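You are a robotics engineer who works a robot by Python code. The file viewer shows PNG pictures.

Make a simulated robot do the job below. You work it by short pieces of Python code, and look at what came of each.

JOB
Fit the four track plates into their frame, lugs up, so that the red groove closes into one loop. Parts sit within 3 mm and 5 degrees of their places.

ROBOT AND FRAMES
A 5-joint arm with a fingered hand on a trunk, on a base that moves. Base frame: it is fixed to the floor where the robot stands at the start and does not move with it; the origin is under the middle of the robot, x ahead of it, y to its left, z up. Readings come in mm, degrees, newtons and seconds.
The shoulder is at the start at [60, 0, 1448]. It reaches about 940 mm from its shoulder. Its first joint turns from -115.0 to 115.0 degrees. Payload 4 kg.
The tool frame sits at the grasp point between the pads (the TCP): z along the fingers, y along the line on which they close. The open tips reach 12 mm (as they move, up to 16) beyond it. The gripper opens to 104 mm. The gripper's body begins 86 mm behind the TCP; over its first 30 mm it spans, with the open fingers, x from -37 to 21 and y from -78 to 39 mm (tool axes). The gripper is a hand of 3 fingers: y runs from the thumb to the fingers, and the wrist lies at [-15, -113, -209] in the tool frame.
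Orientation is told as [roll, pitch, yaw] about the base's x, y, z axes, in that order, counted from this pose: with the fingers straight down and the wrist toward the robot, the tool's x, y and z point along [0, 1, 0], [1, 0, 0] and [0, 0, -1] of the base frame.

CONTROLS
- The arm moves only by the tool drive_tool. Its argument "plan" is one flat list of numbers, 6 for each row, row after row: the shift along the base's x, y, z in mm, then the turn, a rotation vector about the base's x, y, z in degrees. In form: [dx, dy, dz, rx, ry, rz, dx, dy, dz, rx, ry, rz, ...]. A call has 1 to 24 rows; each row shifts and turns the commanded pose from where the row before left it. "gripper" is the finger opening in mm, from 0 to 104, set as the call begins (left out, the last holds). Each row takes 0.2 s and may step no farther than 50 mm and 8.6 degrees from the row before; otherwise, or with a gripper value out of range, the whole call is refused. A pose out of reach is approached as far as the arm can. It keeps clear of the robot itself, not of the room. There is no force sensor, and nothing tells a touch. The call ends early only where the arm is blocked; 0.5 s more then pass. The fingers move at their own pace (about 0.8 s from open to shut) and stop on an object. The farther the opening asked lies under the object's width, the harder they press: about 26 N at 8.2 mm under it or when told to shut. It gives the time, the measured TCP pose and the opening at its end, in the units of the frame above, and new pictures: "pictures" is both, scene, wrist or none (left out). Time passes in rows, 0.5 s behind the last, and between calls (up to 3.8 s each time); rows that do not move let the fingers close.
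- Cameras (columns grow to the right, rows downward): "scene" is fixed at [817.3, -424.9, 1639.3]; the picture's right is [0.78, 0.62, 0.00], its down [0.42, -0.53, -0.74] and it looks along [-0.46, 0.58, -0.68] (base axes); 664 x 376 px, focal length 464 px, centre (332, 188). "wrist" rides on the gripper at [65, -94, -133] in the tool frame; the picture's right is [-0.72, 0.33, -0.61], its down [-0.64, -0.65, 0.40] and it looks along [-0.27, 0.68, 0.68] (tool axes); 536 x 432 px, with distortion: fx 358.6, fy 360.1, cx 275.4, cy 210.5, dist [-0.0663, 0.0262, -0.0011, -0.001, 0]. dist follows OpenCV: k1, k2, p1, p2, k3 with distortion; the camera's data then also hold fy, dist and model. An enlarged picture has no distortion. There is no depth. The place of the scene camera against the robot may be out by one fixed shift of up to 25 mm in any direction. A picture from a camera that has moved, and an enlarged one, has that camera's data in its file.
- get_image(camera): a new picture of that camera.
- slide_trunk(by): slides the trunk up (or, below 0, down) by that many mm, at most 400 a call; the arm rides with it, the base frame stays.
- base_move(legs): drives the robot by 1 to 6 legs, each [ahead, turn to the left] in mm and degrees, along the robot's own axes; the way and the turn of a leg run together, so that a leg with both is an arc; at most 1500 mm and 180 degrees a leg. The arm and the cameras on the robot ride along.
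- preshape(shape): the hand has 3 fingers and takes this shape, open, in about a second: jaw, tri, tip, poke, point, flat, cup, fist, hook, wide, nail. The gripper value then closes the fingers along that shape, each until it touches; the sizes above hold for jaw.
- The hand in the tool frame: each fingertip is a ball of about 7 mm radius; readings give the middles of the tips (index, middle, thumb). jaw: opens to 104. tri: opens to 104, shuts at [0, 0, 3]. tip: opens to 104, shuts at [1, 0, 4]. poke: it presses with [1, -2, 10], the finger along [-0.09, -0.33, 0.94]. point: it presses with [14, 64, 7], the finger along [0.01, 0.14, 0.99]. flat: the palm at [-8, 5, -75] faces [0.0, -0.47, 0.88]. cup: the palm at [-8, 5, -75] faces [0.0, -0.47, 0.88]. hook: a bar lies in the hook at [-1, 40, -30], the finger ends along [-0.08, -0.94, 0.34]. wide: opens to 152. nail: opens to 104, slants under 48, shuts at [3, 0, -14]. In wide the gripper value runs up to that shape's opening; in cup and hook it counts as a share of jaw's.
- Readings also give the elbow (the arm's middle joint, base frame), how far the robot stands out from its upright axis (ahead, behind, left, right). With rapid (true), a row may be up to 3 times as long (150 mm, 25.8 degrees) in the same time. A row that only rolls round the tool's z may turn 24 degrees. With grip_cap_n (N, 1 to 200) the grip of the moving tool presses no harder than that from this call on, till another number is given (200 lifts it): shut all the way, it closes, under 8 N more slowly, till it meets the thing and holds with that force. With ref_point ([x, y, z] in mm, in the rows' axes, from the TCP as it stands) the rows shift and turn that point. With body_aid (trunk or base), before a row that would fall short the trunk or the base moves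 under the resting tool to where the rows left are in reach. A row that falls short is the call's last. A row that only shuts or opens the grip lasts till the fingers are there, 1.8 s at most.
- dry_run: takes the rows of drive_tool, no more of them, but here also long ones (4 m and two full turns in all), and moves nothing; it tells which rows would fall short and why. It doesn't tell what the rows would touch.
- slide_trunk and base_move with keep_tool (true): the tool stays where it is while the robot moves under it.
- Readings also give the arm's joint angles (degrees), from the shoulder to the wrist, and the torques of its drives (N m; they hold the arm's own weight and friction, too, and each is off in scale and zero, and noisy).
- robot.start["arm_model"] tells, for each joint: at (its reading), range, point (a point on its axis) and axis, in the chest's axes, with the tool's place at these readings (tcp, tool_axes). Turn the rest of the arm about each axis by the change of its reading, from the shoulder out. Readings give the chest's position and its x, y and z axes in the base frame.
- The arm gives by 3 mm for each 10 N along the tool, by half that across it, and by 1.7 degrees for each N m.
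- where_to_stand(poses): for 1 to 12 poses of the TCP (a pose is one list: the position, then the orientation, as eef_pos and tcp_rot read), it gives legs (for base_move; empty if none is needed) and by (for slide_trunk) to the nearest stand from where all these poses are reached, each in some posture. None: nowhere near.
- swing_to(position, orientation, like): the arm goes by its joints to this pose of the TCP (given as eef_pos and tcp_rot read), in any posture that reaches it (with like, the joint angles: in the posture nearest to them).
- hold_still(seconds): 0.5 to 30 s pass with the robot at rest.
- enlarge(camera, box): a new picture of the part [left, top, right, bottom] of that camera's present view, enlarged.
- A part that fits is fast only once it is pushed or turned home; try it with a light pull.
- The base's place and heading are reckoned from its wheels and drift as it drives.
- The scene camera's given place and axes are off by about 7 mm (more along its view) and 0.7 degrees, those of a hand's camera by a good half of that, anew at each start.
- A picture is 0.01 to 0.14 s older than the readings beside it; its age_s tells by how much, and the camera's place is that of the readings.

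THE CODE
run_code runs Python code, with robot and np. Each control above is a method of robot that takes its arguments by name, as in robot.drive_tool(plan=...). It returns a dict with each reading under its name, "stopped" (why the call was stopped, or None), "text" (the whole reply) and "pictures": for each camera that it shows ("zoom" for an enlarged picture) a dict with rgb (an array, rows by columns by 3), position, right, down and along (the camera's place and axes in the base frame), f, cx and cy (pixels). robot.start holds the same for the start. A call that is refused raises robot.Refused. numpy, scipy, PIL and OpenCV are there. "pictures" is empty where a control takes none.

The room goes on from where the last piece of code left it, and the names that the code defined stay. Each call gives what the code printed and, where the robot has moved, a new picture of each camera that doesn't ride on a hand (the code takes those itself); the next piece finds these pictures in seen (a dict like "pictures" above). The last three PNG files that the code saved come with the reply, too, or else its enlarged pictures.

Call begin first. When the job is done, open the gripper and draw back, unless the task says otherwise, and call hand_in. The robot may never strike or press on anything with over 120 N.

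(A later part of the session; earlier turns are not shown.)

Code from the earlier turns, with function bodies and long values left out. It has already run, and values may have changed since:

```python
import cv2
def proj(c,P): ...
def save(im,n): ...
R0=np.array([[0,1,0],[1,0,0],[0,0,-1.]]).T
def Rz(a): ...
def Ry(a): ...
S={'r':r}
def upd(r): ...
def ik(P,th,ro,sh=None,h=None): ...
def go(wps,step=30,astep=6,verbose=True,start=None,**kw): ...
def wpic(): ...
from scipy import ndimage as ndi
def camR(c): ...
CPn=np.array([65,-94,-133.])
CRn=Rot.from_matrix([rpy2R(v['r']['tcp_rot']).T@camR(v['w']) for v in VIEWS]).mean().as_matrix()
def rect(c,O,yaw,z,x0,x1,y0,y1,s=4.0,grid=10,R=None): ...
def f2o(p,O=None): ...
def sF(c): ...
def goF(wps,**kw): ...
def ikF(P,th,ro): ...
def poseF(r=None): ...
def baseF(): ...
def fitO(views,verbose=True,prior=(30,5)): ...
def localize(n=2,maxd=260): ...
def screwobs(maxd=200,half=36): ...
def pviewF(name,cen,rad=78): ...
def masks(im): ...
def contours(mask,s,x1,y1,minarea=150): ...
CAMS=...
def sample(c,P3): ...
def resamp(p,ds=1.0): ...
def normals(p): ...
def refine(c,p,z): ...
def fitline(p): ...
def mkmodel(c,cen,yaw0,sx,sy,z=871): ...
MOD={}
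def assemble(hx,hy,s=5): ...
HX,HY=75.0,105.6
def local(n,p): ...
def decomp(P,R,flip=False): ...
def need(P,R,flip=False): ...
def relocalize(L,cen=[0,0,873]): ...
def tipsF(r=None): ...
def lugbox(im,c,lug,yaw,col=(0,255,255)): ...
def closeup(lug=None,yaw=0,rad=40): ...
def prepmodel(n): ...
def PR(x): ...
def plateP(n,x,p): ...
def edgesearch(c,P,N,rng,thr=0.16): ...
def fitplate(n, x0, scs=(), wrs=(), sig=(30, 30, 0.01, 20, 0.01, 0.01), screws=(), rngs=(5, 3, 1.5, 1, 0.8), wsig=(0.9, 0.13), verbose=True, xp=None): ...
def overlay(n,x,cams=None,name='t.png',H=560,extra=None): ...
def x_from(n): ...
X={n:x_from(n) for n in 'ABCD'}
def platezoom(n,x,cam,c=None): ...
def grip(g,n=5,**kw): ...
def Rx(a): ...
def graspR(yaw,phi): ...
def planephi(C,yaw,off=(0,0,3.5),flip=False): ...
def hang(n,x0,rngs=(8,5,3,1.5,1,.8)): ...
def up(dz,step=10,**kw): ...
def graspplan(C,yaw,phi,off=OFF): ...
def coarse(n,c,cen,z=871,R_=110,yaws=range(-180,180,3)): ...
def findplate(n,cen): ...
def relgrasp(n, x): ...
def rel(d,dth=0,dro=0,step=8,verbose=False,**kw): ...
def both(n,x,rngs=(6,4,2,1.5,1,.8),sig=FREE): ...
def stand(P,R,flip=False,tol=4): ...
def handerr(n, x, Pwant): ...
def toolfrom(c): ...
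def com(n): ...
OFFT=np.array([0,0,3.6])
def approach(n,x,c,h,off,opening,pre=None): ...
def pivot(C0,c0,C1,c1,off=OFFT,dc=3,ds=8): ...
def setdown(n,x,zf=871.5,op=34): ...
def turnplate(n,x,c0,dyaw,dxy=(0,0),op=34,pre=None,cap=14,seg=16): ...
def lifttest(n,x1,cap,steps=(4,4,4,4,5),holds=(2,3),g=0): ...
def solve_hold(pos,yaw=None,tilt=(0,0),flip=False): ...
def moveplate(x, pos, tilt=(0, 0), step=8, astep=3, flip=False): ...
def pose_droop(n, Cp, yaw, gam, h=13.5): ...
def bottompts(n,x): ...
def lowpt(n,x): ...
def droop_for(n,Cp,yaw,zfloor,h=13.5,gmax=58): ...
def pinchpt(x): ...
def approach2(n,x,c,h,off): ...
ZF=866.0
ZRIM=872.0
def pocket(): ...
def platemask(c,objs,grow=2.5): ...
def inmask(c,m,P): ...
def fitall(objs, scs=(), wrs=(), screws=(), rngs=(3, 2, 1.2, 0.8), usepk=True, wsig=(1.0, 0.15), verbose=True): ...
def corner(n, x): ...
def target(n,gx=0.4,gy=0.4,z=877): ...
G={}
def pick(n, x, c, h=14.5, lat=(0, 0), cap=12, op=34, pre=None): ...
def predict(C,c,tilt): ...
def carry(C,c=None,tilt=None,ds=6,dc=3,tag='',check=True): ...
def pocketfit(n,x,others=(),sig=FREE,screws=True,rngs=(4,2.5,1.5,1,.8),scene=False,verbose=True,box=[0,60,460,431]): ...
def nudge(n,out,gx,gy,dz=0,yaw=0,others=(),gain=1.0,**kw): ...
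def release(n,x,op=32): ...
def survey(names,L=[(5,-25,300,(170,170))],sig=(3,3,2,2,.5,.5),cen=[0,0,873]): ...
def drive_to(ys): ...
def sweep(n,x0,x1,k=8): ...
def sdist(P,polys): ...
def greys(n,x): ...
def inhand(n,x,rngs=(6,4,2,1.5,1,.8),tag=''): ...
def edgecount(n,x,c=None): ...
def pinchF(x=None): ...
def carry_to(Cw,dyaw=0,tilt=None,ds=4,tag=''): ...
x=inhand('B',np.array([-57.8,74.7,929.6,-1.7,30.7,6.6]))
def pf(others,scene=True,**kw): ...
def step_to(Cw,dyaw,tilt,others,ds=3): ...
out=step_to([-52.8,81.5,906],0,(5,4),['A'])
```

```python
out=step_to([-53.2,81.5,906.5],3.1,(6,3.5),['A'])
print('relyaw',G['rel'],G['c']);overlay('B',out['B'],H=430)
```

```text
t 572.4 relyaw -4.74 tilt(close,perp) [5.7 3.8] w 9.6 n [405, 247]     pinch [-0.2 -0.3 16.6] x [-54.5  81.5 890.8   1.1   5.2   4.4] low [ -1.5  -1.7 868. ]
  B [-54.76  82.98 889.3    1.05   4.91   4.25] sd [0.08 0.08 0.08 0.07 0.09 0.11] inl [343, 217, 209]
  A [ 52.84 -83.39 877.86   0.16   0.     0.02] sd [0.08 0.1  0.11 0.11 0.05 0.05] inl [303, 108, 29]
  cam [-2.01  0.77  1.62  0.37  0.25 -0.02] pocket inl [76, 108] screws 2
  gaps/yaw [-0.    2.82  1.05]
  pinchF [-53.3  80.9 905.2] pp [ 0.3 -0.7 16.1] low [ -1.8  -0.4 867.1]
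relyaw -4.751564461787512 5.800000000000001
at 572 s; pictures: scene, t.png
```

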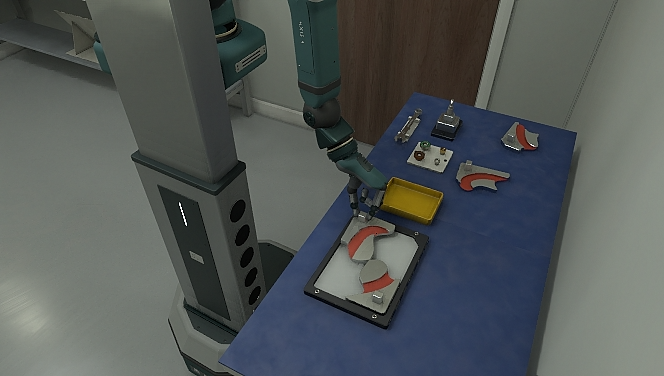

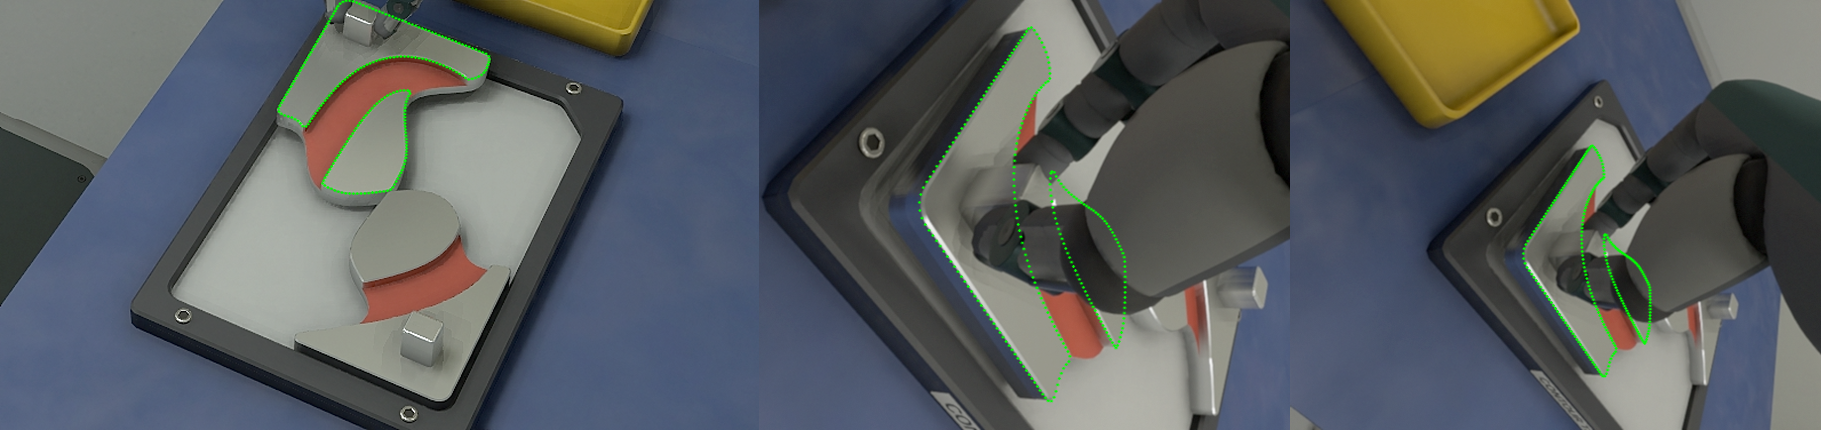

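```python
out=step_to([-53.2,82.3,899],0,(2,2.5),['A'])
out=step_to([-53.4,83.0,894.3],0,(0.3,0.3),['A'])
print('relyaw',G['rel'],G['c']);overlay('B',out['B'],H=430)
```

```text
t 573.2 relyaw -4.25 tilt(close,perp) [1.9 3.6] w 9.6 n [411, 246]     pinch [ 0.  -0.3 16.3] x [-53.5  81.4 885.7   1.6   1.5   3.8] low [  1.8  -1.  868.9]
  B [-54.46  83.25 883.22   1.74   1.64   3.3 ] sd [0.07 0.07 0.08 0.07 0.09 0.11] inl [326, 217, 212]
  A [ 52.79 -83.15 877.51   0.2    0.     0.01] sd [0.08 0.1  0.11 0.1  0.05 0.05] inl [300, 82, 49]
  cam [-1.44  0.12  0.9   0.23  0.1   0.09] pocket inl [28, 41] screws 2
  gaps/yaw [-0.01  2.69  1.74]
  pinchF [-53.7  82.7 900. ] pp [-0.2 -0.1 16.8] low [  1.1   0.9 866.6]
 t 573.9 relyaw -4.68 tilt(close,perp) [0.2 0.5] w 9.5 n [404, 245]     pinch [ 0.6 -0.5 16.2] x [-53.1  82.9 880.1   1.2   0.1   0.5] low [  2.6   0.5 868.4]
  B [-54.16  83.92 878.04   1.38   0.45  -0.1 ] sd [0.07 0.07 0.08 0.07 0.09 0.11] inl [320, 218, 210]
  A [ 52.81 -83.08 877.44   0.23   0.01   0.02] sd [0.08 0.1  0.11 0.1  0.05 0.05] inl [310, 84, 50]
  cam [-0.55  0.69  0.33  0.22  0.09  0.01] pocket inl [25, 43] screws 2
  gaps/yaw [0.36 1.87 1.38]
  pinchF [-53.9  83.6 894.8] pp [ 0.3 -0.2 16.8] low [-29.4 -13.  866.3]
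relyaw -4.417091414126509 5.800000000000001
at 574 s; pictures: scene, t.png
```

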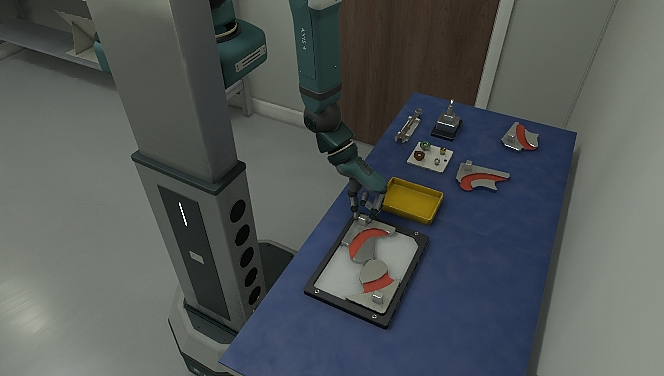

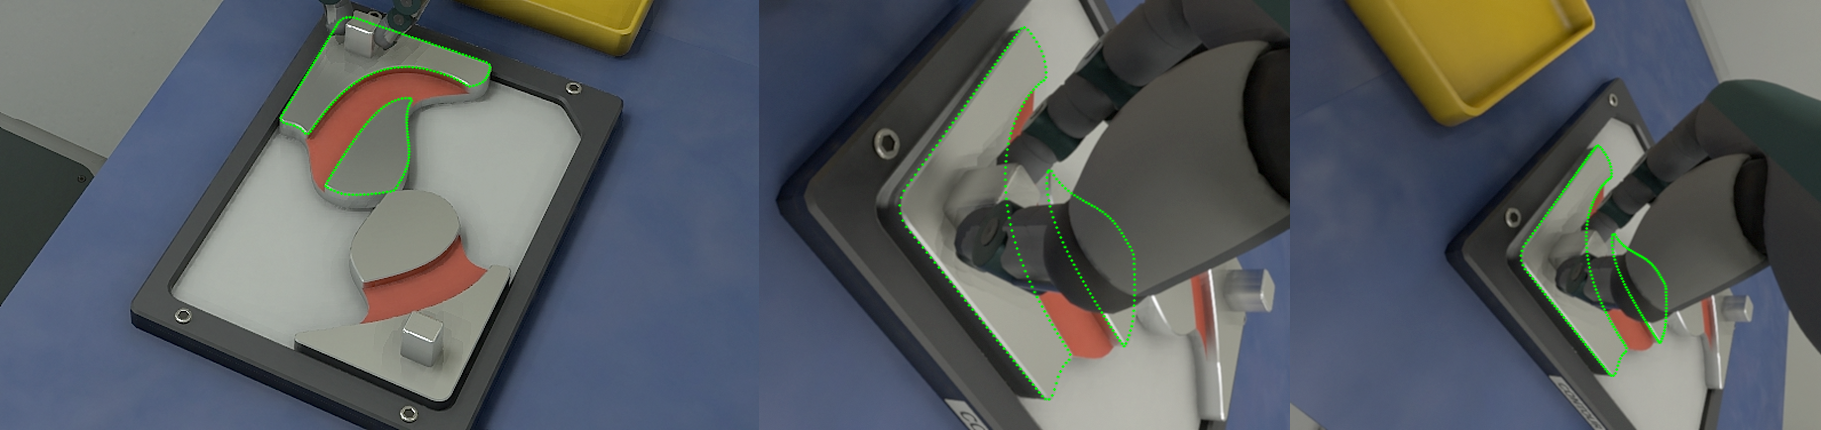

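```python
out=step_to(pinchF()+[-1.3,2.6,-0.4],-1.6,(0,0),['A'])
g=corner('B',out['B'])
if abs(g[2])>0.25 or g[0]>0.4 or g[1]>0.4:
    out=step_to(pinchF()+[-g[0]-0.8,g[1]+0.8,0],-g[2]*1.2,(0,0),['A'])
release('B',G['x']);X['B']=np.r_[out['B'][:2],877.6,out['B'][3],0,0]
goF([([-40,90,1020],30,-20)],verbose=False)
out=survey(['A','B'],[(5,-75,320,(170,170))],cen=[0,65,873]);overlay('B',out['B'],extra=[('A',out['A'],(255,255,0))],H=430)
```

```text
t 574.6 relyaw -4.3 tilt(close,perp) [0.2 0.3] w 9.6 n [396, 241]     pinch [ 0.5 -0.2 15.9] x [-52.4  83.6 880.5   0.    0.2   0.3] low [  1.4  -0.7 868.9]
  B [-53.33  85.17 878.43   0.23   0.34   0.18] sd [0.09 0.11 0.1  0.09 0.09 0.13] inl [341, 213, 208]
  A [ 52.81 -83.15 877.53   0.15   0.01   0.02] sd [0.08 0.1  0.11 0.1  0.05 0.05] inl [306, 125, 45]
  cam [ 0.09  0.11  0.35  0.21 -0.28 -0.19] pocket inl [35, 83] screws 1
  gaps/yaw [1.59 0.21 0.23]
  pinchF [-53.   85.1 894.9] pp [ 0.3 -0.  16.5] low [-14.5  -9.6 866.7]
 t 575.0 relyaw -3.93 tilt(close,perp) [0.  0.2] w 9.8 n [410, 239]     pinch [-0.2  0.5 16.1] x [-54.2  83.7 880.2   0.2   0.    0.2] low [ 15.8  93.6 868.9]
  B [-54.96  85.05 878.39   0.32   0.34   0.09] sd [0.09 0.11 0.1  0.08 0.09 0.12] inl [344, 213, 208]
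  A [ 52.84 -83.25 877.67   0.16   0.01   0.01] sd [0.08 0.1  0.11 0.1  0.05 0.05] inl [310, 126, 32]
  cam [ 0.51 -0.2   1.4   0.21 -0.29  0.02] pocket inl [36, 84] screws 1
  gaps/yaw [-0.07  0.36  0.32]
  pinchF [-55.1  85.6 894.7] pp [-0.2  0.6 16.3] low [-23.3 -12.5 866.8]
released t 577.4 relyaw -3.97 tilt(close,perp) [0.1 0.2] w 30.0 n [419, 204]   A [ 52.99 -84.07 876.69  -0.14  -0.9   -0.16] sd [0.11 0.13 0.29 0.07 0.2  0.22] inl [355, 392, 87]
  B [-55.02  85.4  878.4    0.35  -0.99  -0.31] sd [0.09 0.09 0.4  0.06 0.32 0.37] inl [401, 83, 381]
  cam [ 1.57 -0.51  0.51  0.11 -0.   -0.  ] pocket inl [106, 21, 22] screws 4
    A gaps/yaw [-0.03 -0.52 -0.14]
    B gaps/yaw [-0.14  0.03  0.35]
at 583 s; pictures: scene, t.png
```

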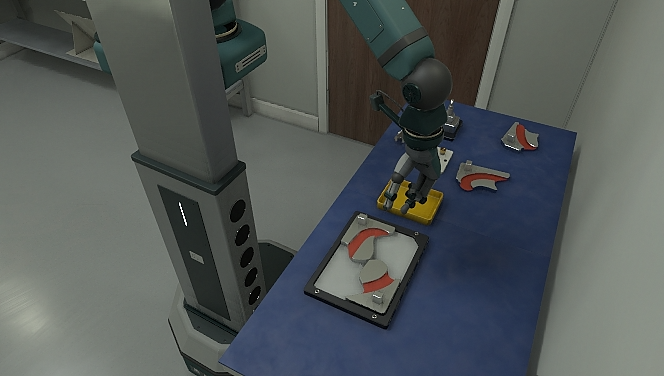

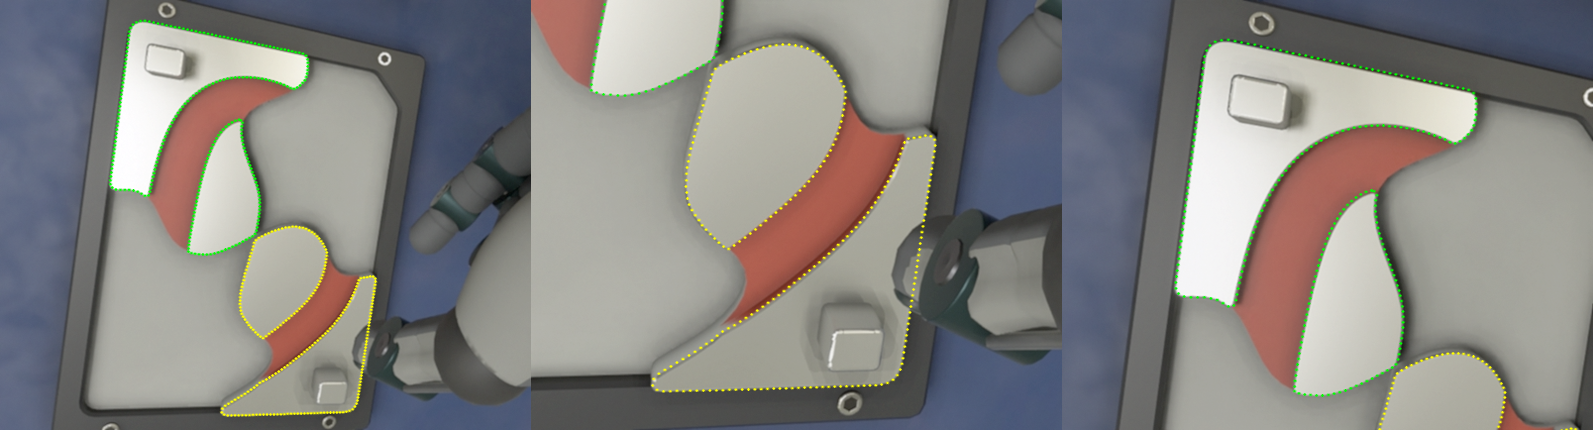

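```python
X['A']=np.r_[52.8,-83.25,877.8,0.1,0,0];X['B']=np.r_[-54.95,85.15,878,0.33,0,0];TH=11.7
def graspR(yaw,phi): return Rz(yaw)@Ry(G.get('pitch',0))@Rx(phi)@R0
G['pitch']=0
drive_to(-20)
w=relocalize([(5,-25,320,(170,170))])
xC=findplate('C',[125,365]);X['C']=xC
sweep('C',xC,[150,330,871,-75,0,0],3);sweep('C',[150,330,871,-75,0,0],[160,170,871,-30,0,0],4)
for C,c in ((xC[:3]+[0,0,14.5],xC[3]+90),([150,330,886],15),([160,170,886],58)):
    P,th,ro,phi=planephi(C,c,OFFT);R=ikF(P,th,ro)[0];print(phi,ikF(P,th,ro)[1:3],'cam',(P+R@CPn).round())
```

```text
base [array([-516.4,  -79.5, 1279.7]), np.float64(88.1), array([-514.4,  -19.5, 1279.7])]
odo corr [ 0.95 -1.64  0.02] sd [0.99 1.06 0.12] chi2 1.5 n [3]
odo corr [ 0. -0. -0.] sd [0.99 1.06 0.12] chi2 1.5 n [3]
base [array([-515.4,  -79.3, 1280.5]), np.float64(88.1), array([-513.4,  -19.4, 1280.5])]
coarse [ 99. 379. 871. -84.   0.   0.]
C pose [ 99.87 379.92 871.   -84.85   0.    -0.  ] sd [0.07 0.12 0.01 0.1  0.01 0.01] inl [(474, 534, 0.14)] of 536 cam [0. 0. 0. 0. 0. 0.]
[100. 380. -85.] [ 79. 307.] [200. 409.]
[125. 355. -80.] [103. 284.] [223. 392.]
[150. 330. -75.] [127. 261.] [246. 375.]
[150. 330. -75.] [127. 261.] [246. 375.]
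[153. 277. -60.] [129. 216.] [247. 343.]
[157. 223. -45.] [131. 174.] [249. 307.]
[160. 170. -30.] [135. 131.] [244. 266.]
20.90744868484424 (array([57.62669322, 75.21820464,  0.        , 65.74963413,  0.        , -2.71433849, 32.40883887]), np.True_) cam [   5.  383. 1036.]
8.397056614471406 (array([62.15318515, 79.80902339,  0.        , 52.15313127,  0.        , 10.23484968, 13.78301799]), np.True_) cam [  48.  349. 1031.]
-40.080057294359115 (array([ 70.63884625,  71.10792207,   0.        ,  81.12469201,   0.        , -24.56278762, -54.43124794]), np.True_) cam [ -7. 163. 949.]
at 588 s; pictures: scene, 1261_zoom.png, 1262_zoom.png, 1263_zoom.png
```

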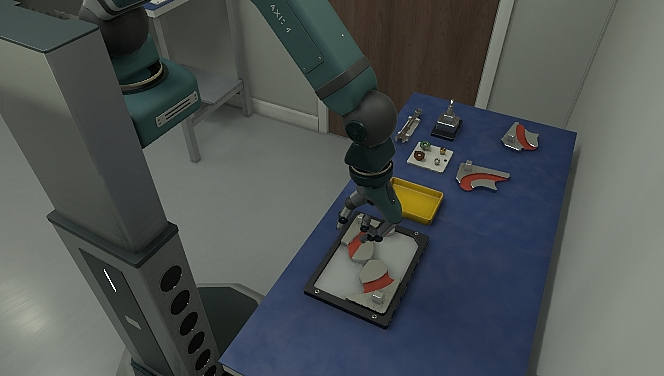

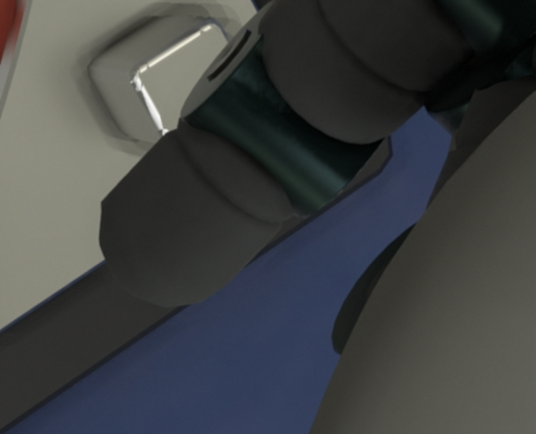

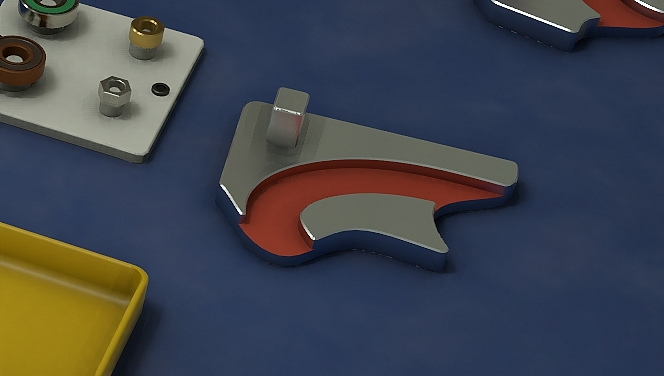

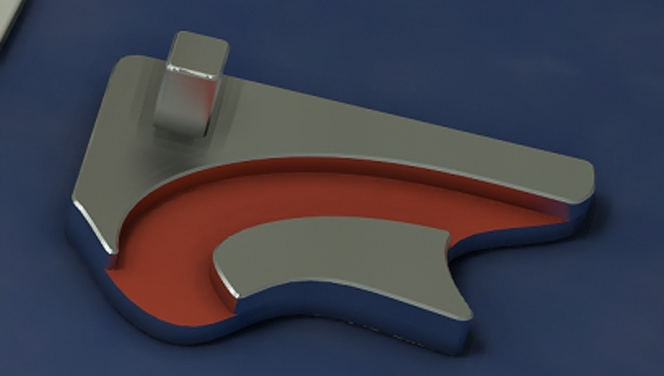

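```python
G['scene']=False
pick('C',xC,xC[3]+90,lat=(0,0),op=32,pre=[([40,250,1030],30,10)])
G['scene']=True
C0=G['C']+[0,0,1.5];c0=G['c'];z=C0[2]
carry(C0,tilt=(0,0))
for C,c in (([125,356,z],c0+4),([150,330,z],15),([153,290,z],24),([156,250,z],34),([158,210,z],45),([160,170,z],56)):
    carry(C,c,tilt=(0,0))
carry(G['C']-[0,0,1.5],tilt=(0,0))
x=release('C',G['x']);X['C']=np.r_[x[:2],871.3,x[3],0,0];overlay('C',x)
```

```text
grasp phi 20.9 q [58. 75.  0. 66.  0. -3. 32.]
C pose [100.97 382.41 872.86 -84.82   0.     0.05] sd [0.19 0.09 0.38 0.07 0.14 0.13] inl [(313, 352, 0.07)] of 536 cam [-0.  0.  0.  0.  0. -0.]
hand error [-0.95 -3.37 -1.4 ] plate yaw diff 0.02
C pose [ 99.29 381.6  872.37 -84.82  -0.02   0.14] sd [0.19 0.09 0.34 0.08 0.14 0.12] inl [(240, 267, 0.09)] of 536 cam [-0.  0.  0.  0.  0.  0.]
hand error [-0.85 -0.28 -0.64] plate yaw diff 0.03
C pose [ 99.14 382.71 872.65 -84.71  -0.03   0.15] sd [0.19 0.09 0.35 0.08 0.14 0.12] inl [(253, 278, 0.09)] of 536 cam [0. 0. 0. 0. 0. 0.]
hand error [ 0.16  0.05 -0.55] plate yaw diff 0.14
shut t 597.7 relyaw -88.15 tilt(close,perp) [0.1 1. ] w 7.4 n [295]    pinch [ 0.3  1.5 12.5]
 t 598.2 relyaw -88.06 tilt(close,perp) [0.8 1. ] w 7.4 n [480, 291]     pinch [ 0.3  0.6 14.7] x [ 99.  380.7 872.7 -83.1   0.7   1.1] low [183.1 339.4 858.9]
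 t 599.9 relyaw -83.94 tilt(close,perp) [0.8 1.5] w 7.4 n [478, 289]     pinch [ 0.7  0.6 14.8] x [123.4 357.  873.3 -74.7   0.5   1.6] low [213.  329.3 858.8]
 t 601.9 relyaw -84.62 tilt(close,perp) [0.8 1.3] w 7.4 n [486, 306]     pinch [ 0.8  0.6 15.4] x [147.6 331.6 872.1 -69.5   0.4   1.4] low [239.1 311.2 858. ]
 t 603.8 relyaw -84.27 tilt(close,perp) [0.5 0.8] w 7.4 n [488, 314]     pinch [ 0.8  0.7 15.5] x [151.3 290.6 872.2 -60.1   0.2   1. ] low [245.  285.4 858.9]
 t 605.5 relyaw -87.79 tilt(close,perp) [0.5 0.6] w 7.2 n [485, 307]     pinch [ 2.   1.4 14.8] x [155.1 251.1 872.1 -53.8   0.1   0.8] low [248.9 256.2 859.1]
 t 607.4 relyaw -89.17 tilt(close,perp) [0.5 0.4] w 7.0 n [484, 306]     pinch [ 2.1  1.7 15.2] x [157.1 209.3 872.4 -44.1   0.1   0.6] low [248.7 230.2 859.7]
 t 609.2 relyaw -89.3 tilt(close,perp) [0.2 0.1] w 6.4 n [476, 319]     pinch [ 2.5  2.  15.9] x [159.9 169.5 871.4 -33.3   0.    0.3] low [246.  206.2 859.3]
Traceback (most recent call last):
  File "code82", line 7, in <module>
    carry(C,c,tilt=(0,0))
    ~~~~~^^^^^^^^^^^^^^^^
  File "code63", line 22, in carry
    if check and (np.linalg.norm(pp-G['pp0'])>3.5 or ec<80): overlay(G['n'],x);raise Exception('pinch slipped or plate lost')
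                                                                               ^^^^^^^^^^^^^^^^^^^^^^^^^^^^^^^^^^^^^^^^^^^^^^
Exception: pinch slipped or plate lost
at 609 s; pictures: scene, t.png
```

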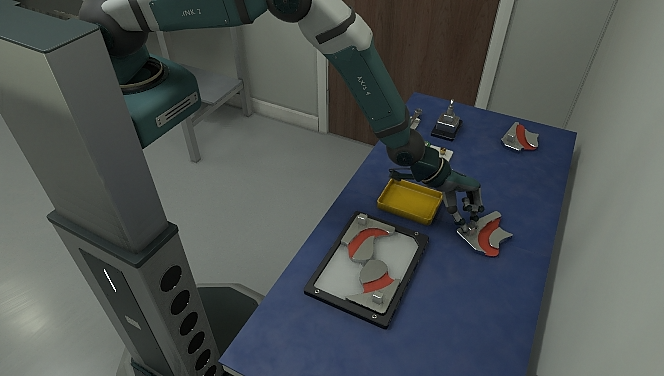

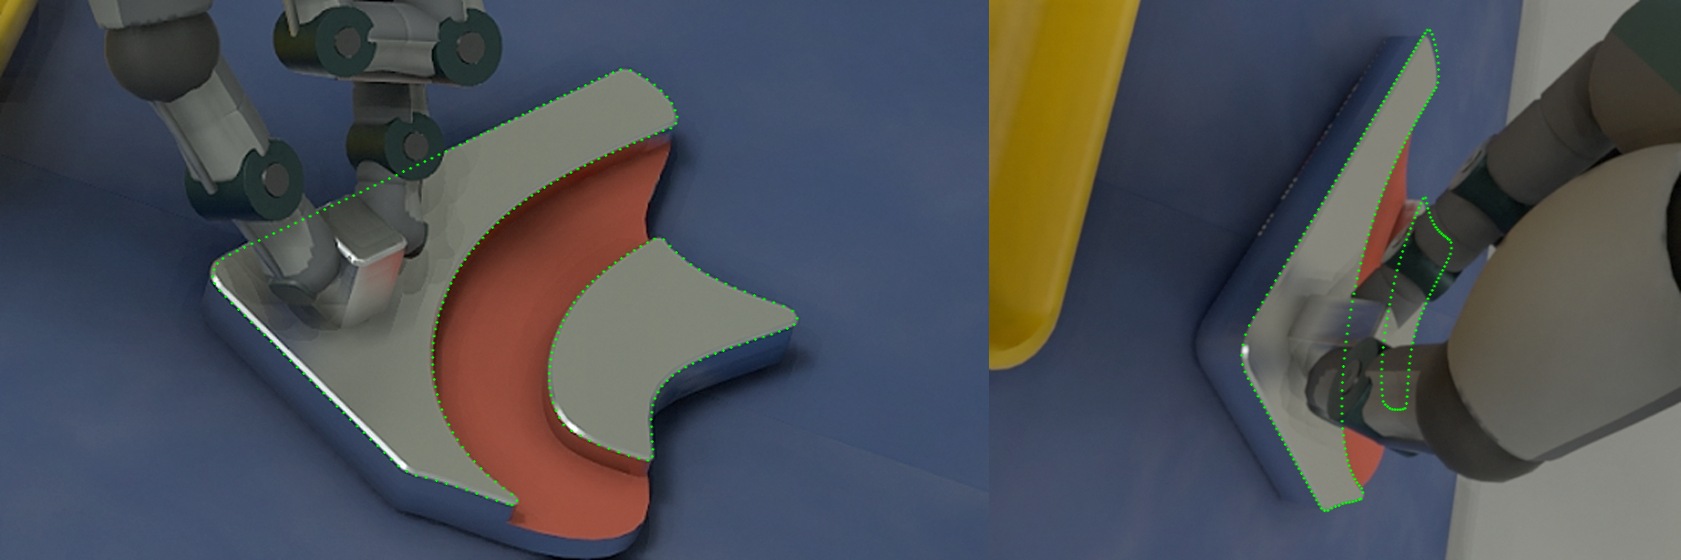

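```python
x=np.array([159.9,169.5,871.4,-33.3,0,0.3]);x=release('C',x);xC=np.r_[x[:2],871.5,x[3],0,0]
goF([([120,130,1010],35,0)],verbose=False)
drive_to(125)
w=relocalize([(5,-60,320,(170,170))],cen=[0,40,873])
xC=findplate('C',[190,180]);xC[2]=871.5
G['scene']=True
def pick(n,x,c,h=14.5,lat=(0,0),cap=12,op=34,pre=None):
    C=x[:3]+Rz(x[3])@[lat[0],lat[1],h]
    P,th,ro,phi=planephi(C,c,OFFT);print('grasp phi',round(phi,1),'q',ikF(P,th,ro)[1].round())
    goF((pre or [])+[(P+[0,0,100],th,ro),(P+[0,0,50],th,ro),(P+[0,0,27],th,ro)],gripper=op,verbose=False)
    e,xa=handerr(n,x,P+[0,0,27]);assert np.linalg.norm(e)<8 and abs(xa[3]-x[3])<2 and edgecount(n,xa)>120,'plate not where expected'
    rel(-e+[0,0,-27]);e,xa=handerr(n,x,P);assert np.linalg.norm(e)<4 and edgecount(n,xa)>100,'plate not where expected'
    if np.linalg.norm(e)>0.7: rel(-e);e,xa=handerr(n,x,P)
    upd(robot.drive_tool(plan=[0]*30,gripper=0,grip_cap_n=cap));x1=inhand(n,xa,tag='shut');pp=pinchpt(x1);print('   pinch',pp)
    G.update(n=n,C=C.copy(),c=c,x=x1,pp=pp,pp0=pp,rel=(x1[3]-c),tilt=np.array(x1[4:6]))
    return x1
pick('C',xC,xC[3],lat=(0,0),op=34,pre=[([100,150,1010],35,10)])
z=G['C'][2]+1.5
for C,c in (([160,170,z],-31),([160,140,z],-20),([158,95,z],-9),([155,45,z],0),([152,-5,z],0),([150,-50,z],0),([150,-90,z],0)):
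    carry(C,c,tilt=(0,0),ds=8)
carry(G['C']-[0,0,1.5],tilt=(0,0))
x=release('C',G['x']);X['C']=np.r_[x[:2],871.5,x[3],0,0];overlay('C',x)
```

```text
released t 611.6 relyaw -89.44 tilt(close,perp) [ 0.2 -0.2] w 28.1 n [470, 312] base [array([-510.2,   63.6, 1280.7]), np.float64(88.2), array([-508.2,  123.6, 1280.7])]
odo corr [-0.82  0.7  -0.14] sd [1.02 1.03 0.12] chi2 2.0 n [3]
odo corr [-0.  0. -0.] sd [1.02 1.03 0.12] chi2 2.0 n [3]
base [array([-510.9,   66.1, 1280.7]), np.float64(88.0), array([-508.8,  126. , 1280.7])]
coarse [161. 169. 871. -33.   0.   0.]
C pose [160.34 169.57 871.   -33.5    0.     0.  ] sd [0.06 0.1  0.01 0.08 0.01 0.01] inl [(513, 536, 0.11)] of 536 cam [0. 0. 0. 0. 0. 0.]
grasp phi 30.6 q [ 87.  68.   0.  88.   0. -23.  45.]
C pose [160.42 170.68 872.37 -33.63  -0.16  -0.06] sd [0.17 0.14 0.32 0.12 0.13 0.13] inl [(411, 473, 0.17)] of 536 cam [ 0.  0.  0. -0. -0.  0.]
hand error [-2.26 -1.   -0.68] plate yaw diff -0.13
C pose [161.74 169.77 873.11 -33.58  -0.06  -0.05] sd [0.21 0.19 0.33 0.15 0.14 0.13] inl [(353, 397, 0.18)] of 536 cam [-0.  0.  0. -0. -0.  0.]
hand error [-0.28  0.12  0.26] plate yaw diff -0.08
shut t 632.8 relyaw 0.29 tilt(close,perp) [0.1 0. ] w 8.3 n [449, 416]    pinch [ 0.7 -0.1 14.8]
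 t 633.4 relyaw -0.73 tilt(close,perp) [-1.   0.6] w 8.3 n [441, 417]     pinch [ 0.8 -0.3 14.7] x [159.6 169.8 873.4 -31.6  -0.5   1. ] low [243.9 211.  859.8]
 t 634.6 relyaw 0.41 tilt(close,perp) [-1.1  0.1] w 8.3 n [333, 440]     pinch [ 0.8 -0.7 15.5] x [159.7 140.8 872.8 -19.4  -1.    0.5] low [184.  239.8 859.2]
 t 636.1 relyaw -0.54 tilt(close,perp) [-1.2  0.1] w 7.0 n [297, 442]     pinch [ 0.6 -0.4 16.7] x [156.4  95.1 873.   -9.5  -1.1   0.3] low [163.4 196.7 859.3]
 t 638.0 relyaw -3.23 tilt(close,perp) [-0.8 -0.1] w 7.0 n [333, 445]     pinch [ 0.9 -0.5 16.6] x [155.6  44.8 872.   -3.2  -0.8  -0.1] low [144.3 146.7 858.9]
 t 639.9 relyaw -2.61 tilt(close,perp) [-0.5 -0.1] w 7.5 n [328, 447]     pinch [ 0.9 -0.3 16.4] x [152.   -5.  872.2  -2.4  -0.5  -0.1] low [139.3  96.8 859.6]
 t 641.6 relyaw -0.23 tilt(close,perp) [-0.8  0.1] w 7.2 n [318, 449]     pinch [ 0.9  0.2 16.3] x [149.6 -50.7 872.9  -0.1  -0.8   0.1] low [139.9  50.8 859.7]
 t 643.0 relyaw 0.36 tilt(close,perp) [-0.7  0.4] w 7.2 n [327, 453]     pinch [ 0.9  0.3 16.3] x [149.5 -91.2 873.3   0.6  -0.7   0.4] low [199.  -11.5 860.3]
 t 643.5 relyaw -0.06 tilt(close,perp) [-0.  -0.4] w 7.1 n [332, 452]     pinch [ 1.2  0.3 16.5] x [149.7 -90.  871.3   0.2  -0.   -0.4] low [129.4   7.5 859.4]
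released t 645.9 relyaw -0.15 tilt(close,perp) [-0.  -0.4] w 28.2 n [343, 411]
at 648 s; pictures: scene, t.png
```

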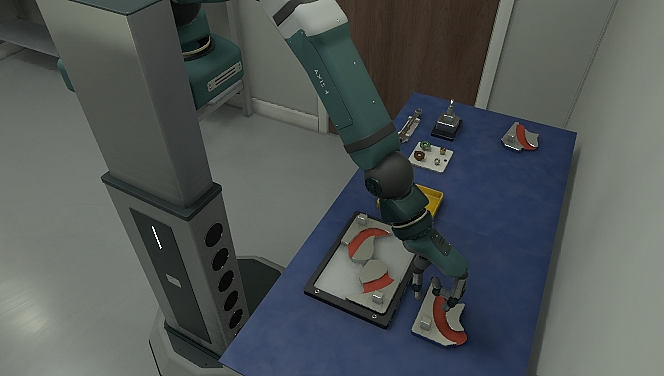

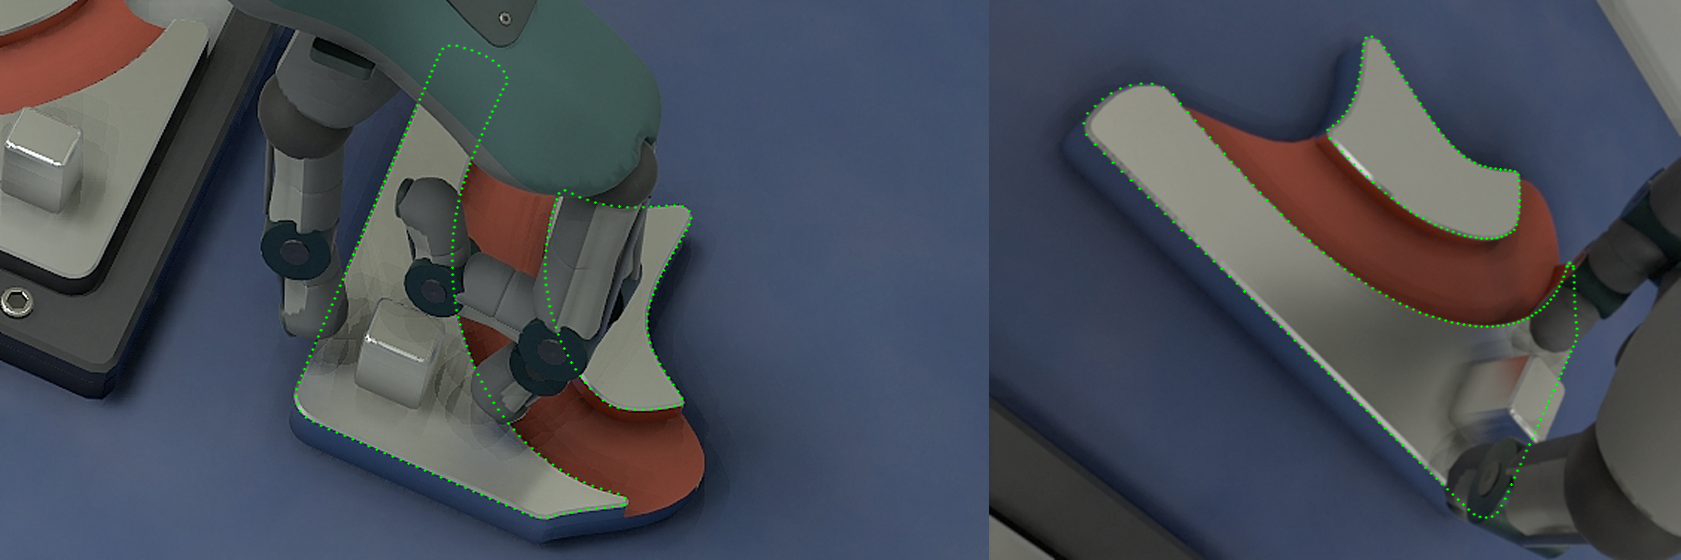

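```python
goF([([120,-40,1010],30,0)],verbose=False)
drive_to(-75)
w=relocalize([(5,-25,320,(170,170))])
def overhead(n,x,th_ro=((0,0),(0,-40),(0,40),(-8,0),(8,0)),H=270):
    cen=plateP(n,x,np.c_[MOD[n]['out'],np.zeros(len(MOD[n]['out']))]).mean(0)
    for th,ro in th_ro:
        P=cen+[0,0,100]
        for i in range(15):
            R=ikF(P,th,ro)[0];P=cen+[0,0,H]-R@CPn
        c=dict(position=P+R@CPn,right=R@CRn[:,0],down=R@CRn[:,1],along=R@CRn[:,2],f=358.6,cx=275.4,cy=210.5)
        uv=proj(c,cen);print(n,th,ro,P.round(),uv.round(),ikF(P,th,ro)[2])
        if ikF(P,th,ro)[2] and P[2]>965: return (P,th,ro)
def topview(n,x,th,ro,H=300):
    wp=overhead(n,x,((th,ro),),H);goF([wp],verbose=False);w=wpic();return platezoom(n,x,'wrist',w),w
TV={}
z_,w=topview('A',X['A'],12,-20);TV['A']=z_
z_,w=topview('B',X['B'],12,-20);TV['B']=z_
z_,w=topview('C',X['C'],12,-20);TV['C']=z_
save(np.hstack([TV[n]['rgb'] for n in 'ABC']),'t.png')
```

```text
base [array([-518.7, -135.6, 1280.8]), np.float64(88.0), array([-516.7,  -75.6, 1280.8])]
odo corr [ 0.15 -1.2   0.01] sd [0.99 1.06 0.12] chi2 0.1 n [3]
odo corr [ 0. -0. -0.] sd [0.99 1.06 0.12] chi2 0.1 n [3]
base [array([-519.2, -136.9, 1280.6]), np.float64(88.0), array([-517.1,  -76.9, 1280.6])]
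A 12 -20 [  80. -122. 1022.] [ 88. 225.] True
B 12 -20 [  26.   -1. 1022.] [ 88. 225.] True
C 12 -20 [ 214. -120. 1016.] [ 88. 225.] False
Traceback (most recent call last):
  File "code84", line 18, in <module>
    z_,w=topview('C',X['C'],12,-20);TV['C']=z_
         ~~~~~~~^^^^^^^^^^^^^^^^^^^
  File "code84", line 14, in topview
    wp=overhead(n,x,((th,ro),),H);goF([wp],verbose=False);w=wpic();return platezoom(n,x,'wrist',w),w
                                  ~~~^^^^^^^^^^^^^^^^^^^^
  File "code20", line 14, in goF
    def goF(wps,**kw): return go([(f2o(p),a,b) for p,a,b in wps],**kw)
                                                   ^^^^^
TypeError: cannot unpack non-iterable NoneType object
at 657 s; pictures: scene, 1382_zoom.png, 1385_zoom.png, 1388_zoom.png
```

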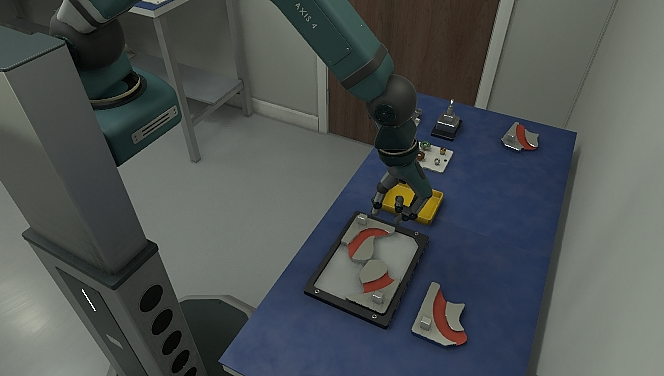

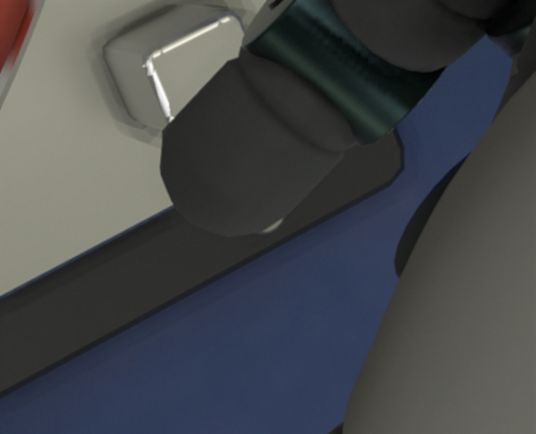

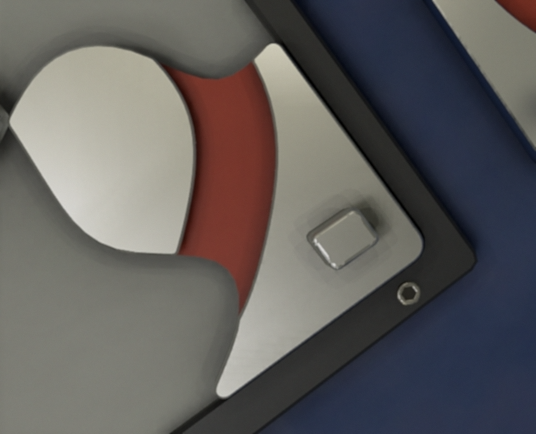

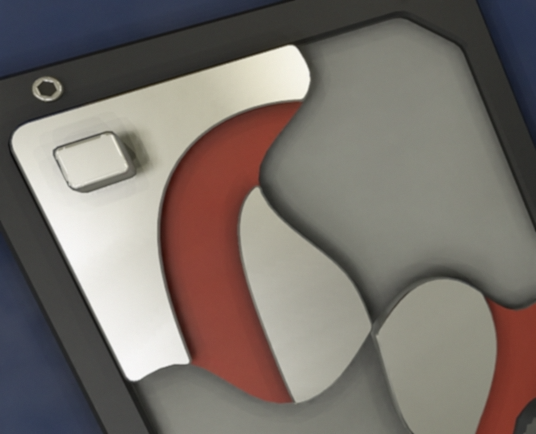

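```python
def outline(n,c,x,depth=6.0,s=6):
    o=plateP(n,x,np.zeros(3));M=MOD[n];lo=M['out'].min(0)-8;hi=M['out'].max(0)+8
    im=rect(c,o,x[3],x[2]-depth,lo[0],hi[0],lo[1],hi[1],s,0);f=cv2.GaussianBlur(im.astype(np.float32),(0,0),1.0)
    rg=f[...,0]-f[...,1];red=(rg>0.42*np.percentile(rg[rg>25],60)).astype(np.uint8)
    px=lambda p:(np.c_[hi[1]-p[:,1],hi[0]-p[:,0]]*s*16-8).round().astype(np.int32)
    g=np.zeros_like(red);cv2.fillPoly(g,[px(p) for p in M['cs']],1,8,4)
    lab,k=ndi.label(red&~g&1);red=lab==np.argmax(np.bincount(lab.ravel())[1:])+1
    m=cv2.morphologyEx((red|g).astype(np.uint8),cv2.MORPH_CLOSE,cv2.getStructuringElement(cv2.MORPH_ELLIPSE,(31,31)))
    cs,_=cv2.findContours(m,cv2.RETR_EXTERNAL,cv2.CHAIN_APPROX_NONE);p=max(cs,key=cv2.contourArea)[:,0,:].astype(float)
    p=ndi.gaussian_filter1d(p,3,axis=0,mode='wrap');return resamp(np.c_[hi[0]-(p[:,1]+.5)/s,hi[1]-(p[:,0]+.5)/s],0.7)
for n,c,x0 in (('A',TV['A'],X['A']),('B',TV['B'],X['B']),('C',CAMS['C'][1],x_from('C'))):
    xx=fitplate(n,x0,[],[c],sig=(5,5,2,3,.05,.05),wsig=(.01,.01));MOD[n]['out']=outline(n,c,xx)
def outF(n,x): return plateP(n,x,np.c_[MOD[n]['out'],np.zeros(len(MOD[n]['out']))])[:,:2]
def sdf(polys,s=5):
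    m=np.zeros((190*s,250*s),np.uint8)
    for p in polys: cv2.fillPoly(m,[((p[:,::-1]+[125,95])*s*16).round().astype(np.int32)],1,8,4)
    return (ndi.distance_transform_edt(m==0)-ndi.distance_transform_edt(m==1))/s
def look_sdf(F,P,s=5): return ndi.map_coordinates(F,[(P[:,0]+95)*s,(P[:,1]+125)*s],order=1,mode='nearest')
FN=sdf([outF(n,X[n]) for n in 'AB'])
print('rows gx, cols gy',(-.5,0,.5,1,1.5,2,2.5))
for gx in (-.5,0,.5,1,1.5,2): print(gx,[round(float(look_sdf(FN,outF('C',target('C',gx,gy))).min()),1) for gy in (-.5,0,.5,1,1.5,2,2.5)])
def plan_view(objs,s=5):
    im=np.full((int(170*s),int(230*s),3),40,np.uint8);px=lambda p:(np.c_[115-p[:,1],85-p[:,0]]*s*16).astype(np.int32)
    cv2.polylines(im,[px(np.array([[HX,HY],[HX,-HY],[-HX,-HY],[-HX,HY]]))],True,(255,255,255),1,cv2.LINE_AA,4)
    for (n,x),col in zip(objs,[(255,255,0),(0,255,0),(0,255,255),(255,0,255)]): cv2.polylines(im,[px(outF(n,x))],True,col,1,cv2.LINE_AA,4)
    return im
save(plan_view([('A',X['A']),('B',X['B']),('C',target('C',0.3,0.3))]),'t.png')
```

```text
A pose [ 52.46 -84.43 877.85   0.11   0.01   0.  ] sd [0.09 0.08 0.27 0.08 0.05 0.05] inl [(422, 462, 0.11)] of 462 cam [-0. -0.  0. -0.  0. -0.]
B pose [-55.42  82.5  878.54   0.37  -0.01   0.  ] sd [0.08 0.08 0.26 0.07 0.05 0.05] inl [(429, 511, 0.14)] of 511 cam [-0. -0.  0.  0. -0.  0.]
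C pose [101.35 380.83 871.01 -85.19  -0.    -0.  ] sd [0.08 0.08 0.23 0.05 0.05 0.05] inl [(536, 536, 0.01)] of 536 cam [-0. -0.  0.  0. -0.  0.]
rows gx, cols gy (-0.5, 0, 0.5, 1, 1.5, 2, 2.5)
-0.5 [0.5, 0.9, 0.5, 0.1, -0.4, -0.8, -1.2]
0 [0.2, 0.5, 0.1, -0.4, -0.6, -1.0, -1.3]
0.5 [-0.3, 0.1, -0.3, -0.6, -1.0, -1.3, -1.7]
1 [-0.6, -0.5, -0.7, -1.0, -1.3, -1.7, -2.0]
1.5 [-1.0, -1.0, -1.1, -1.4, -1.7, -2.0, -2.4]
2 [-1.5, -1.5, -1.5, -1.8, -2.1, -2.4, -2.7]
at 657 s; pictures: t.png
```

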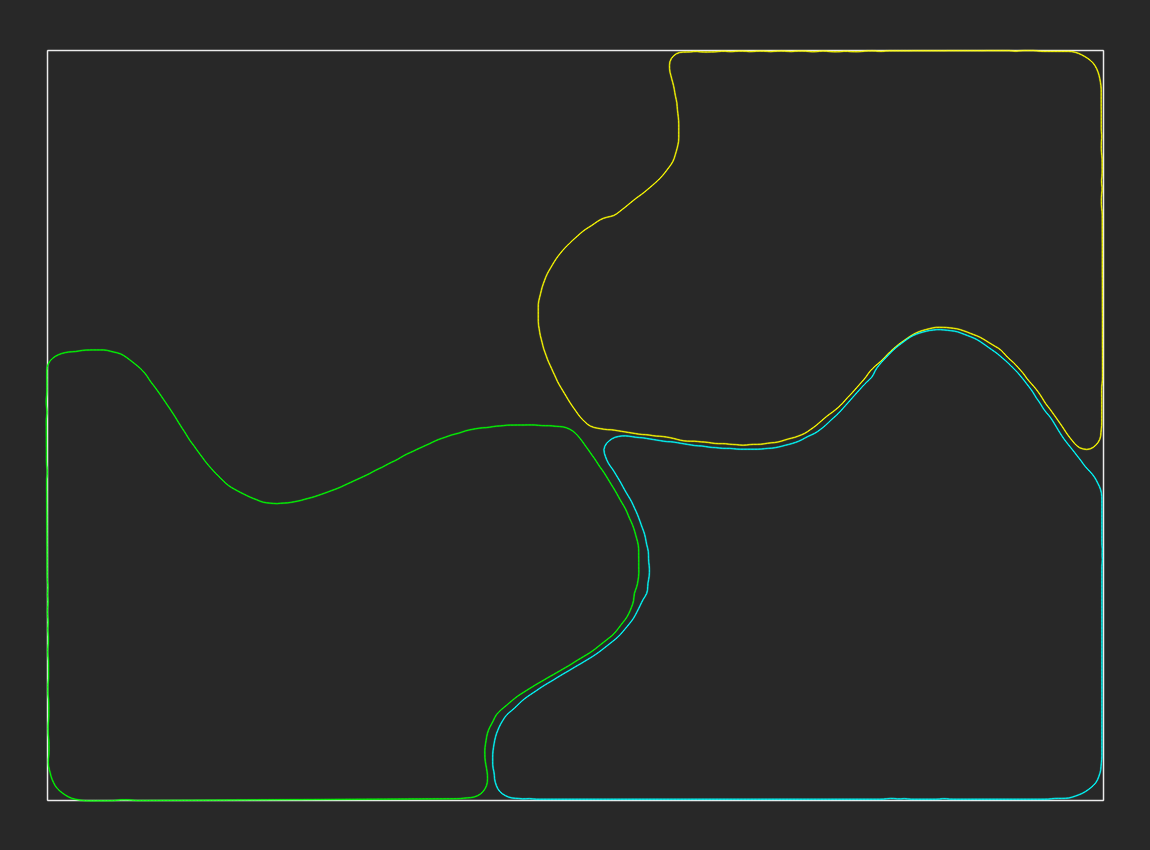

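```python
ZT=877.9;TH=11.9
def walls3(n):
    M=MOD[n];o=M['out'];d=sdist(o,M['cs']);P=[]
    for dep in (0.7,2,4,6,8,10,TH):
        k=(d<0.6) if dep<6 else np.ones(len(o),bool);P.append(np.c_[o[k],np.full(k.sum(),-dep)])
    M['w3']=np.vstack(P)
def setnb(names):
    S['FN']=sdf([outF(n,X[n]) for n in names]);S['FG']=sdf([p for n in names for p in greys(n,X[n])])
def clear(n,x,det=False):
    P=plateP(n,x,MOD[n]['w3']);z=P[:,2]
    dn=np.where(z<ZT-6,look_sdf(S['FN'],P),np.where(z<ZT,look_sdf(S['FG'],P),9))
    ch=np.clip(z-(ZRIM-1.4),0,9);low=z<ZRIM
    dx=np.where(low,HX-np.abs(P[:,0])+ch,9);dy=np.where(low,HY-np.abs(P[:,1])+ch,9)
    r=np.array([dn.min(),dx.min(),dy.min()])
    if det: return r.round(1),P[dn.argmin()].round(0)
    return r
def laypose(n,px,py,gam,pp,yaw=0,perp=0):
    x=np.r_[0,0,0,yaw,gam,perp];x[:3]=np.array([px,py,0])-PR(x)@pp;x[2]+=ZF-plateP(n,x,MOD[n]['w3'])[:,2].min();return x
def laytable(n,pp,gams,gx=0.1):
    t=target(n,gx,0);px=t[0]+pp[0];s=-np.sign(com(n)[0][1]);out=[]
    for g in gams:
        ys=t[1]+pp[1]+np.arange(-35,35,0.25);cl=np.array([clear(n,laypose(n,px,y,s*g,pp)) for y in ys]);m=np.minimum(cl[:,0],cl[:,2]+0.2);k=m.argmax()
        x=laypose(n,px,ys[k],s*g,pp);okr=ys[m>-0.1];pz=(x[:3]+PR(x)@pp)[2]
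        print('gam',g,'pinch y %.1f z %.1f'%(ys[k],pz),'clear',cl[k].round(1),'y range',(okr.min().round(1),okr.max().round(1)) if len(okr) else None,'low',lowpt(n,x).round(0));out.append((g,ys[k],pz))
    return np.array(out)
walls3('C');setnb('AB')
laytable('C',np.array([0,1.3,14.]),(35,30,25,20,16,13,10,8,6,4,2,1,0));
```

```text
gam 35 pinch y -119.2 z 944.8 clear [9.  0.1 9. ] y range (np.float64(-119.2), np.float64(-56.2)) low [-68. -52. 866.]
gam 30 pinch y -119.2 z 938.7 clear [9.  0.1 9. ] y range (np.float64(-119.2), np.float64(-62.0)) low [-68. -45. 866.]
gam 25 pinch y -119.2 z 931.9 clear [9.  0.1 9. ] y range (np.float64(-119.2), np.float64(-67.2)) low [-68. -39. 866.]
gam 20 pinch y -119.2 z 924.7 clear [6.3 0.1 9. ] y range (np.float64(-119.2), np.float64(-71.7)) low [-68. -34. 866.]
gam 16 pinch y -119.2 z 918.6 clear [4.4 0.1 9. ] y range (np.float64(-119.2), np.float64(-75.0)) low [-68. -30. 866.]
gam 13 pinch y -119.2 z 913.8 clear [2.9 0.1 9. ] y range (np.float64(-119.2), np.float64(-77.0)) low [-68. -27. 866.]
gam 10 pinch y -119.2 z 909.0 clear [1.6 0.1 9. ] y range (np.float64(-119.2), np.float64(-78.7)) low [-68. -25. 866.]
gam 8 pinch y -80.2 z 905.6 clear [0.6 0.1 9. ] y range (np.float64(-84.4), np.float64(-79.7)) low [-68.  16. 866.]
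gam 6 pinch y -81.2 z 902.3 clear [0.6 0.1 9. ] y range (np.float64(-82.2), np.float64(-80.7)) low [-68.  16. 866.]
gam 4 pinch y -82.5 z 898.8 clear [0.5 0.1 9. ] y range (np.float64(-83.0), np.float64(-82.0)) low [-68.  16. 866.]
gam 2 pinch y -83.2 z 895.4 clear [0.3 0.1 0. ] y range (np.float64(-83.4), np.float64(-83.0)) low [-68.  16. 866.]
gam 1 pinch y -83.5 z 893.6 clear [0.2 0.1 0.2] y range (np.float64(-84.0), np.float64(-83.4)) low [-68.  17. 866.]
gam 0 pinch y -84.0 z 891.9 clear [0.3 0.1 0.2] y range (np.float64(-84.2), np.float64(-83.7)) low [-66.  16. 866.]
at 657 s; pictures: none, as the robot has not moved
```

```python
def pivot(C0,c0,C1,c1,off=OFFT,dc=3,ds=8):
    p0=G['pitch'];p1=G.pop('pitch_next',p0)
    k=int(max(1,np.ceil(abs(c1-c0)/dc),np.ceil(np.linalg.norm(np.array(C1)-C0)/ds),np.ceil(abs(p1-p0)/1.5)));wp=[]
    for i in range(k+1):
        f=i/k;G['pitch']=p0+(p1-p0)*f;P,th,ro,phi=planephi(np.array(C0)+(np.array(C1)-C0)*f,c0+(c1-c0)*f,off);wp.append((f2o(P),th,ro))
    st=(wp[0][0],ik(*wp[0])[0],wp[0][1],wp[0][2])
    return go(wp[1:],step=50,astep=12,start=st,verbose=False)
G['pitch']=0;G['scene']=True
xC=findplate('C',[170,-50]);xC[2]=871.5
pick('C',xC,xC[3],h=13.5,lat=(0,1.3),cap=12,op=34,pre=[([120,-60,1010],35,0)])
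C=G['C'].copy()
for dz,lat,g in ((14,3,-8),(30,9,-16),(52,14,-24),(95,14,-26)):
    carry(C+[0,lat,dz],0,tilt=(g,3))
overlay('C',G['x'])
```

```text
coarse [150. -90. 871.   0.   0.   0.]
C pose [149.67 -90.45 871.     0.18   0.     0.  ] sd [0.08 0.08 0.01 0.07 0.01 0.01] inl [(526, 536, 0.14)] of 536 cam [0. 0. 0. 0. 0. 0.]
grasp phi -1.8 q [90. 68.  0. 79.  0. -4. -3.]
C pose [147.36 -90.6  871.31   0.24   0.06  -0.2 ] sd [0.16 0.12 0.27 0.1  0.14 0.13] inl [(443, 497, 0.13)] of 536 cam [ 0. -0.  0. -0. -0. -0.]
hand error [-1.41 -0.46 -0.38] plate yaw diff 0.05
C pose [148.95 -90.51 871.69   0.29   0.07  -0.21] sd [0.19 0.12 0.24 0.12 0.14 0.12] inl [(393, 419, 0.11)] of 536 cam [-0. -0.  0. -0. -0. -0.]
hand error [-1.22  0.37 -0.02] plate yaw diff 0.1
C pose [149.3  -89.68 870.04   0.23   0.07  -0.22] sd [0.19 0.12 0.25 0.12 0.14 0.12] inl [(402, 425, 0.11)] of 536 cam [ 0. -0. -0. -0. -0. -0.]
hand error [ 0.01 -0.17 -0.37] plate yaw diff 0.05
shut t 664.3 relyaw 0.28 tilt(close,perp) [-0.1 -0.6] w 9.9 n [271, 444]    pinch [ 0.1  0.6 13.4]
 t 665.3 relyaw 1.03 tilt(close,perp) [-9.5  2.6] w 9.7 n [270, 441]     pinch [-0.4  0.4 13.2] x [149.  -89.9 886.9   1.   -9.5   2.6] low [139.4   7.6 859. ]
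 t 666.4 relyaw 1.57 tilt(close,perp) [-19.4   3.9] w 9.7 n [261, 442]     pinch [-0.6  0.3 13.2] x [149.3 -85.6 902.8   1.4 -19.4   3.9] low [135.9   6.  858.8]
 t 667.4 relyaw -0.29 tilt(close,perp) [-25.7   5.1] w 9.7 n [232, 421]     pinch [-0.4 -0.  12.8] x [148.8 -80.6 925.4  -0.5 -25.7   5.2] low [136.7   6.1 871.4]
 t 669.4 relyaw -0.62 tilt(close,perp) [-27.5   6. ] w 9.8 n [231, 419]     pinch [-0.5 -0.  12.7] x [148.2 -81.4 969.   -0.6 -27.5   6. ] low [136.7   3.4 912.4]
at 669 s; pictures: scene, t.png
```

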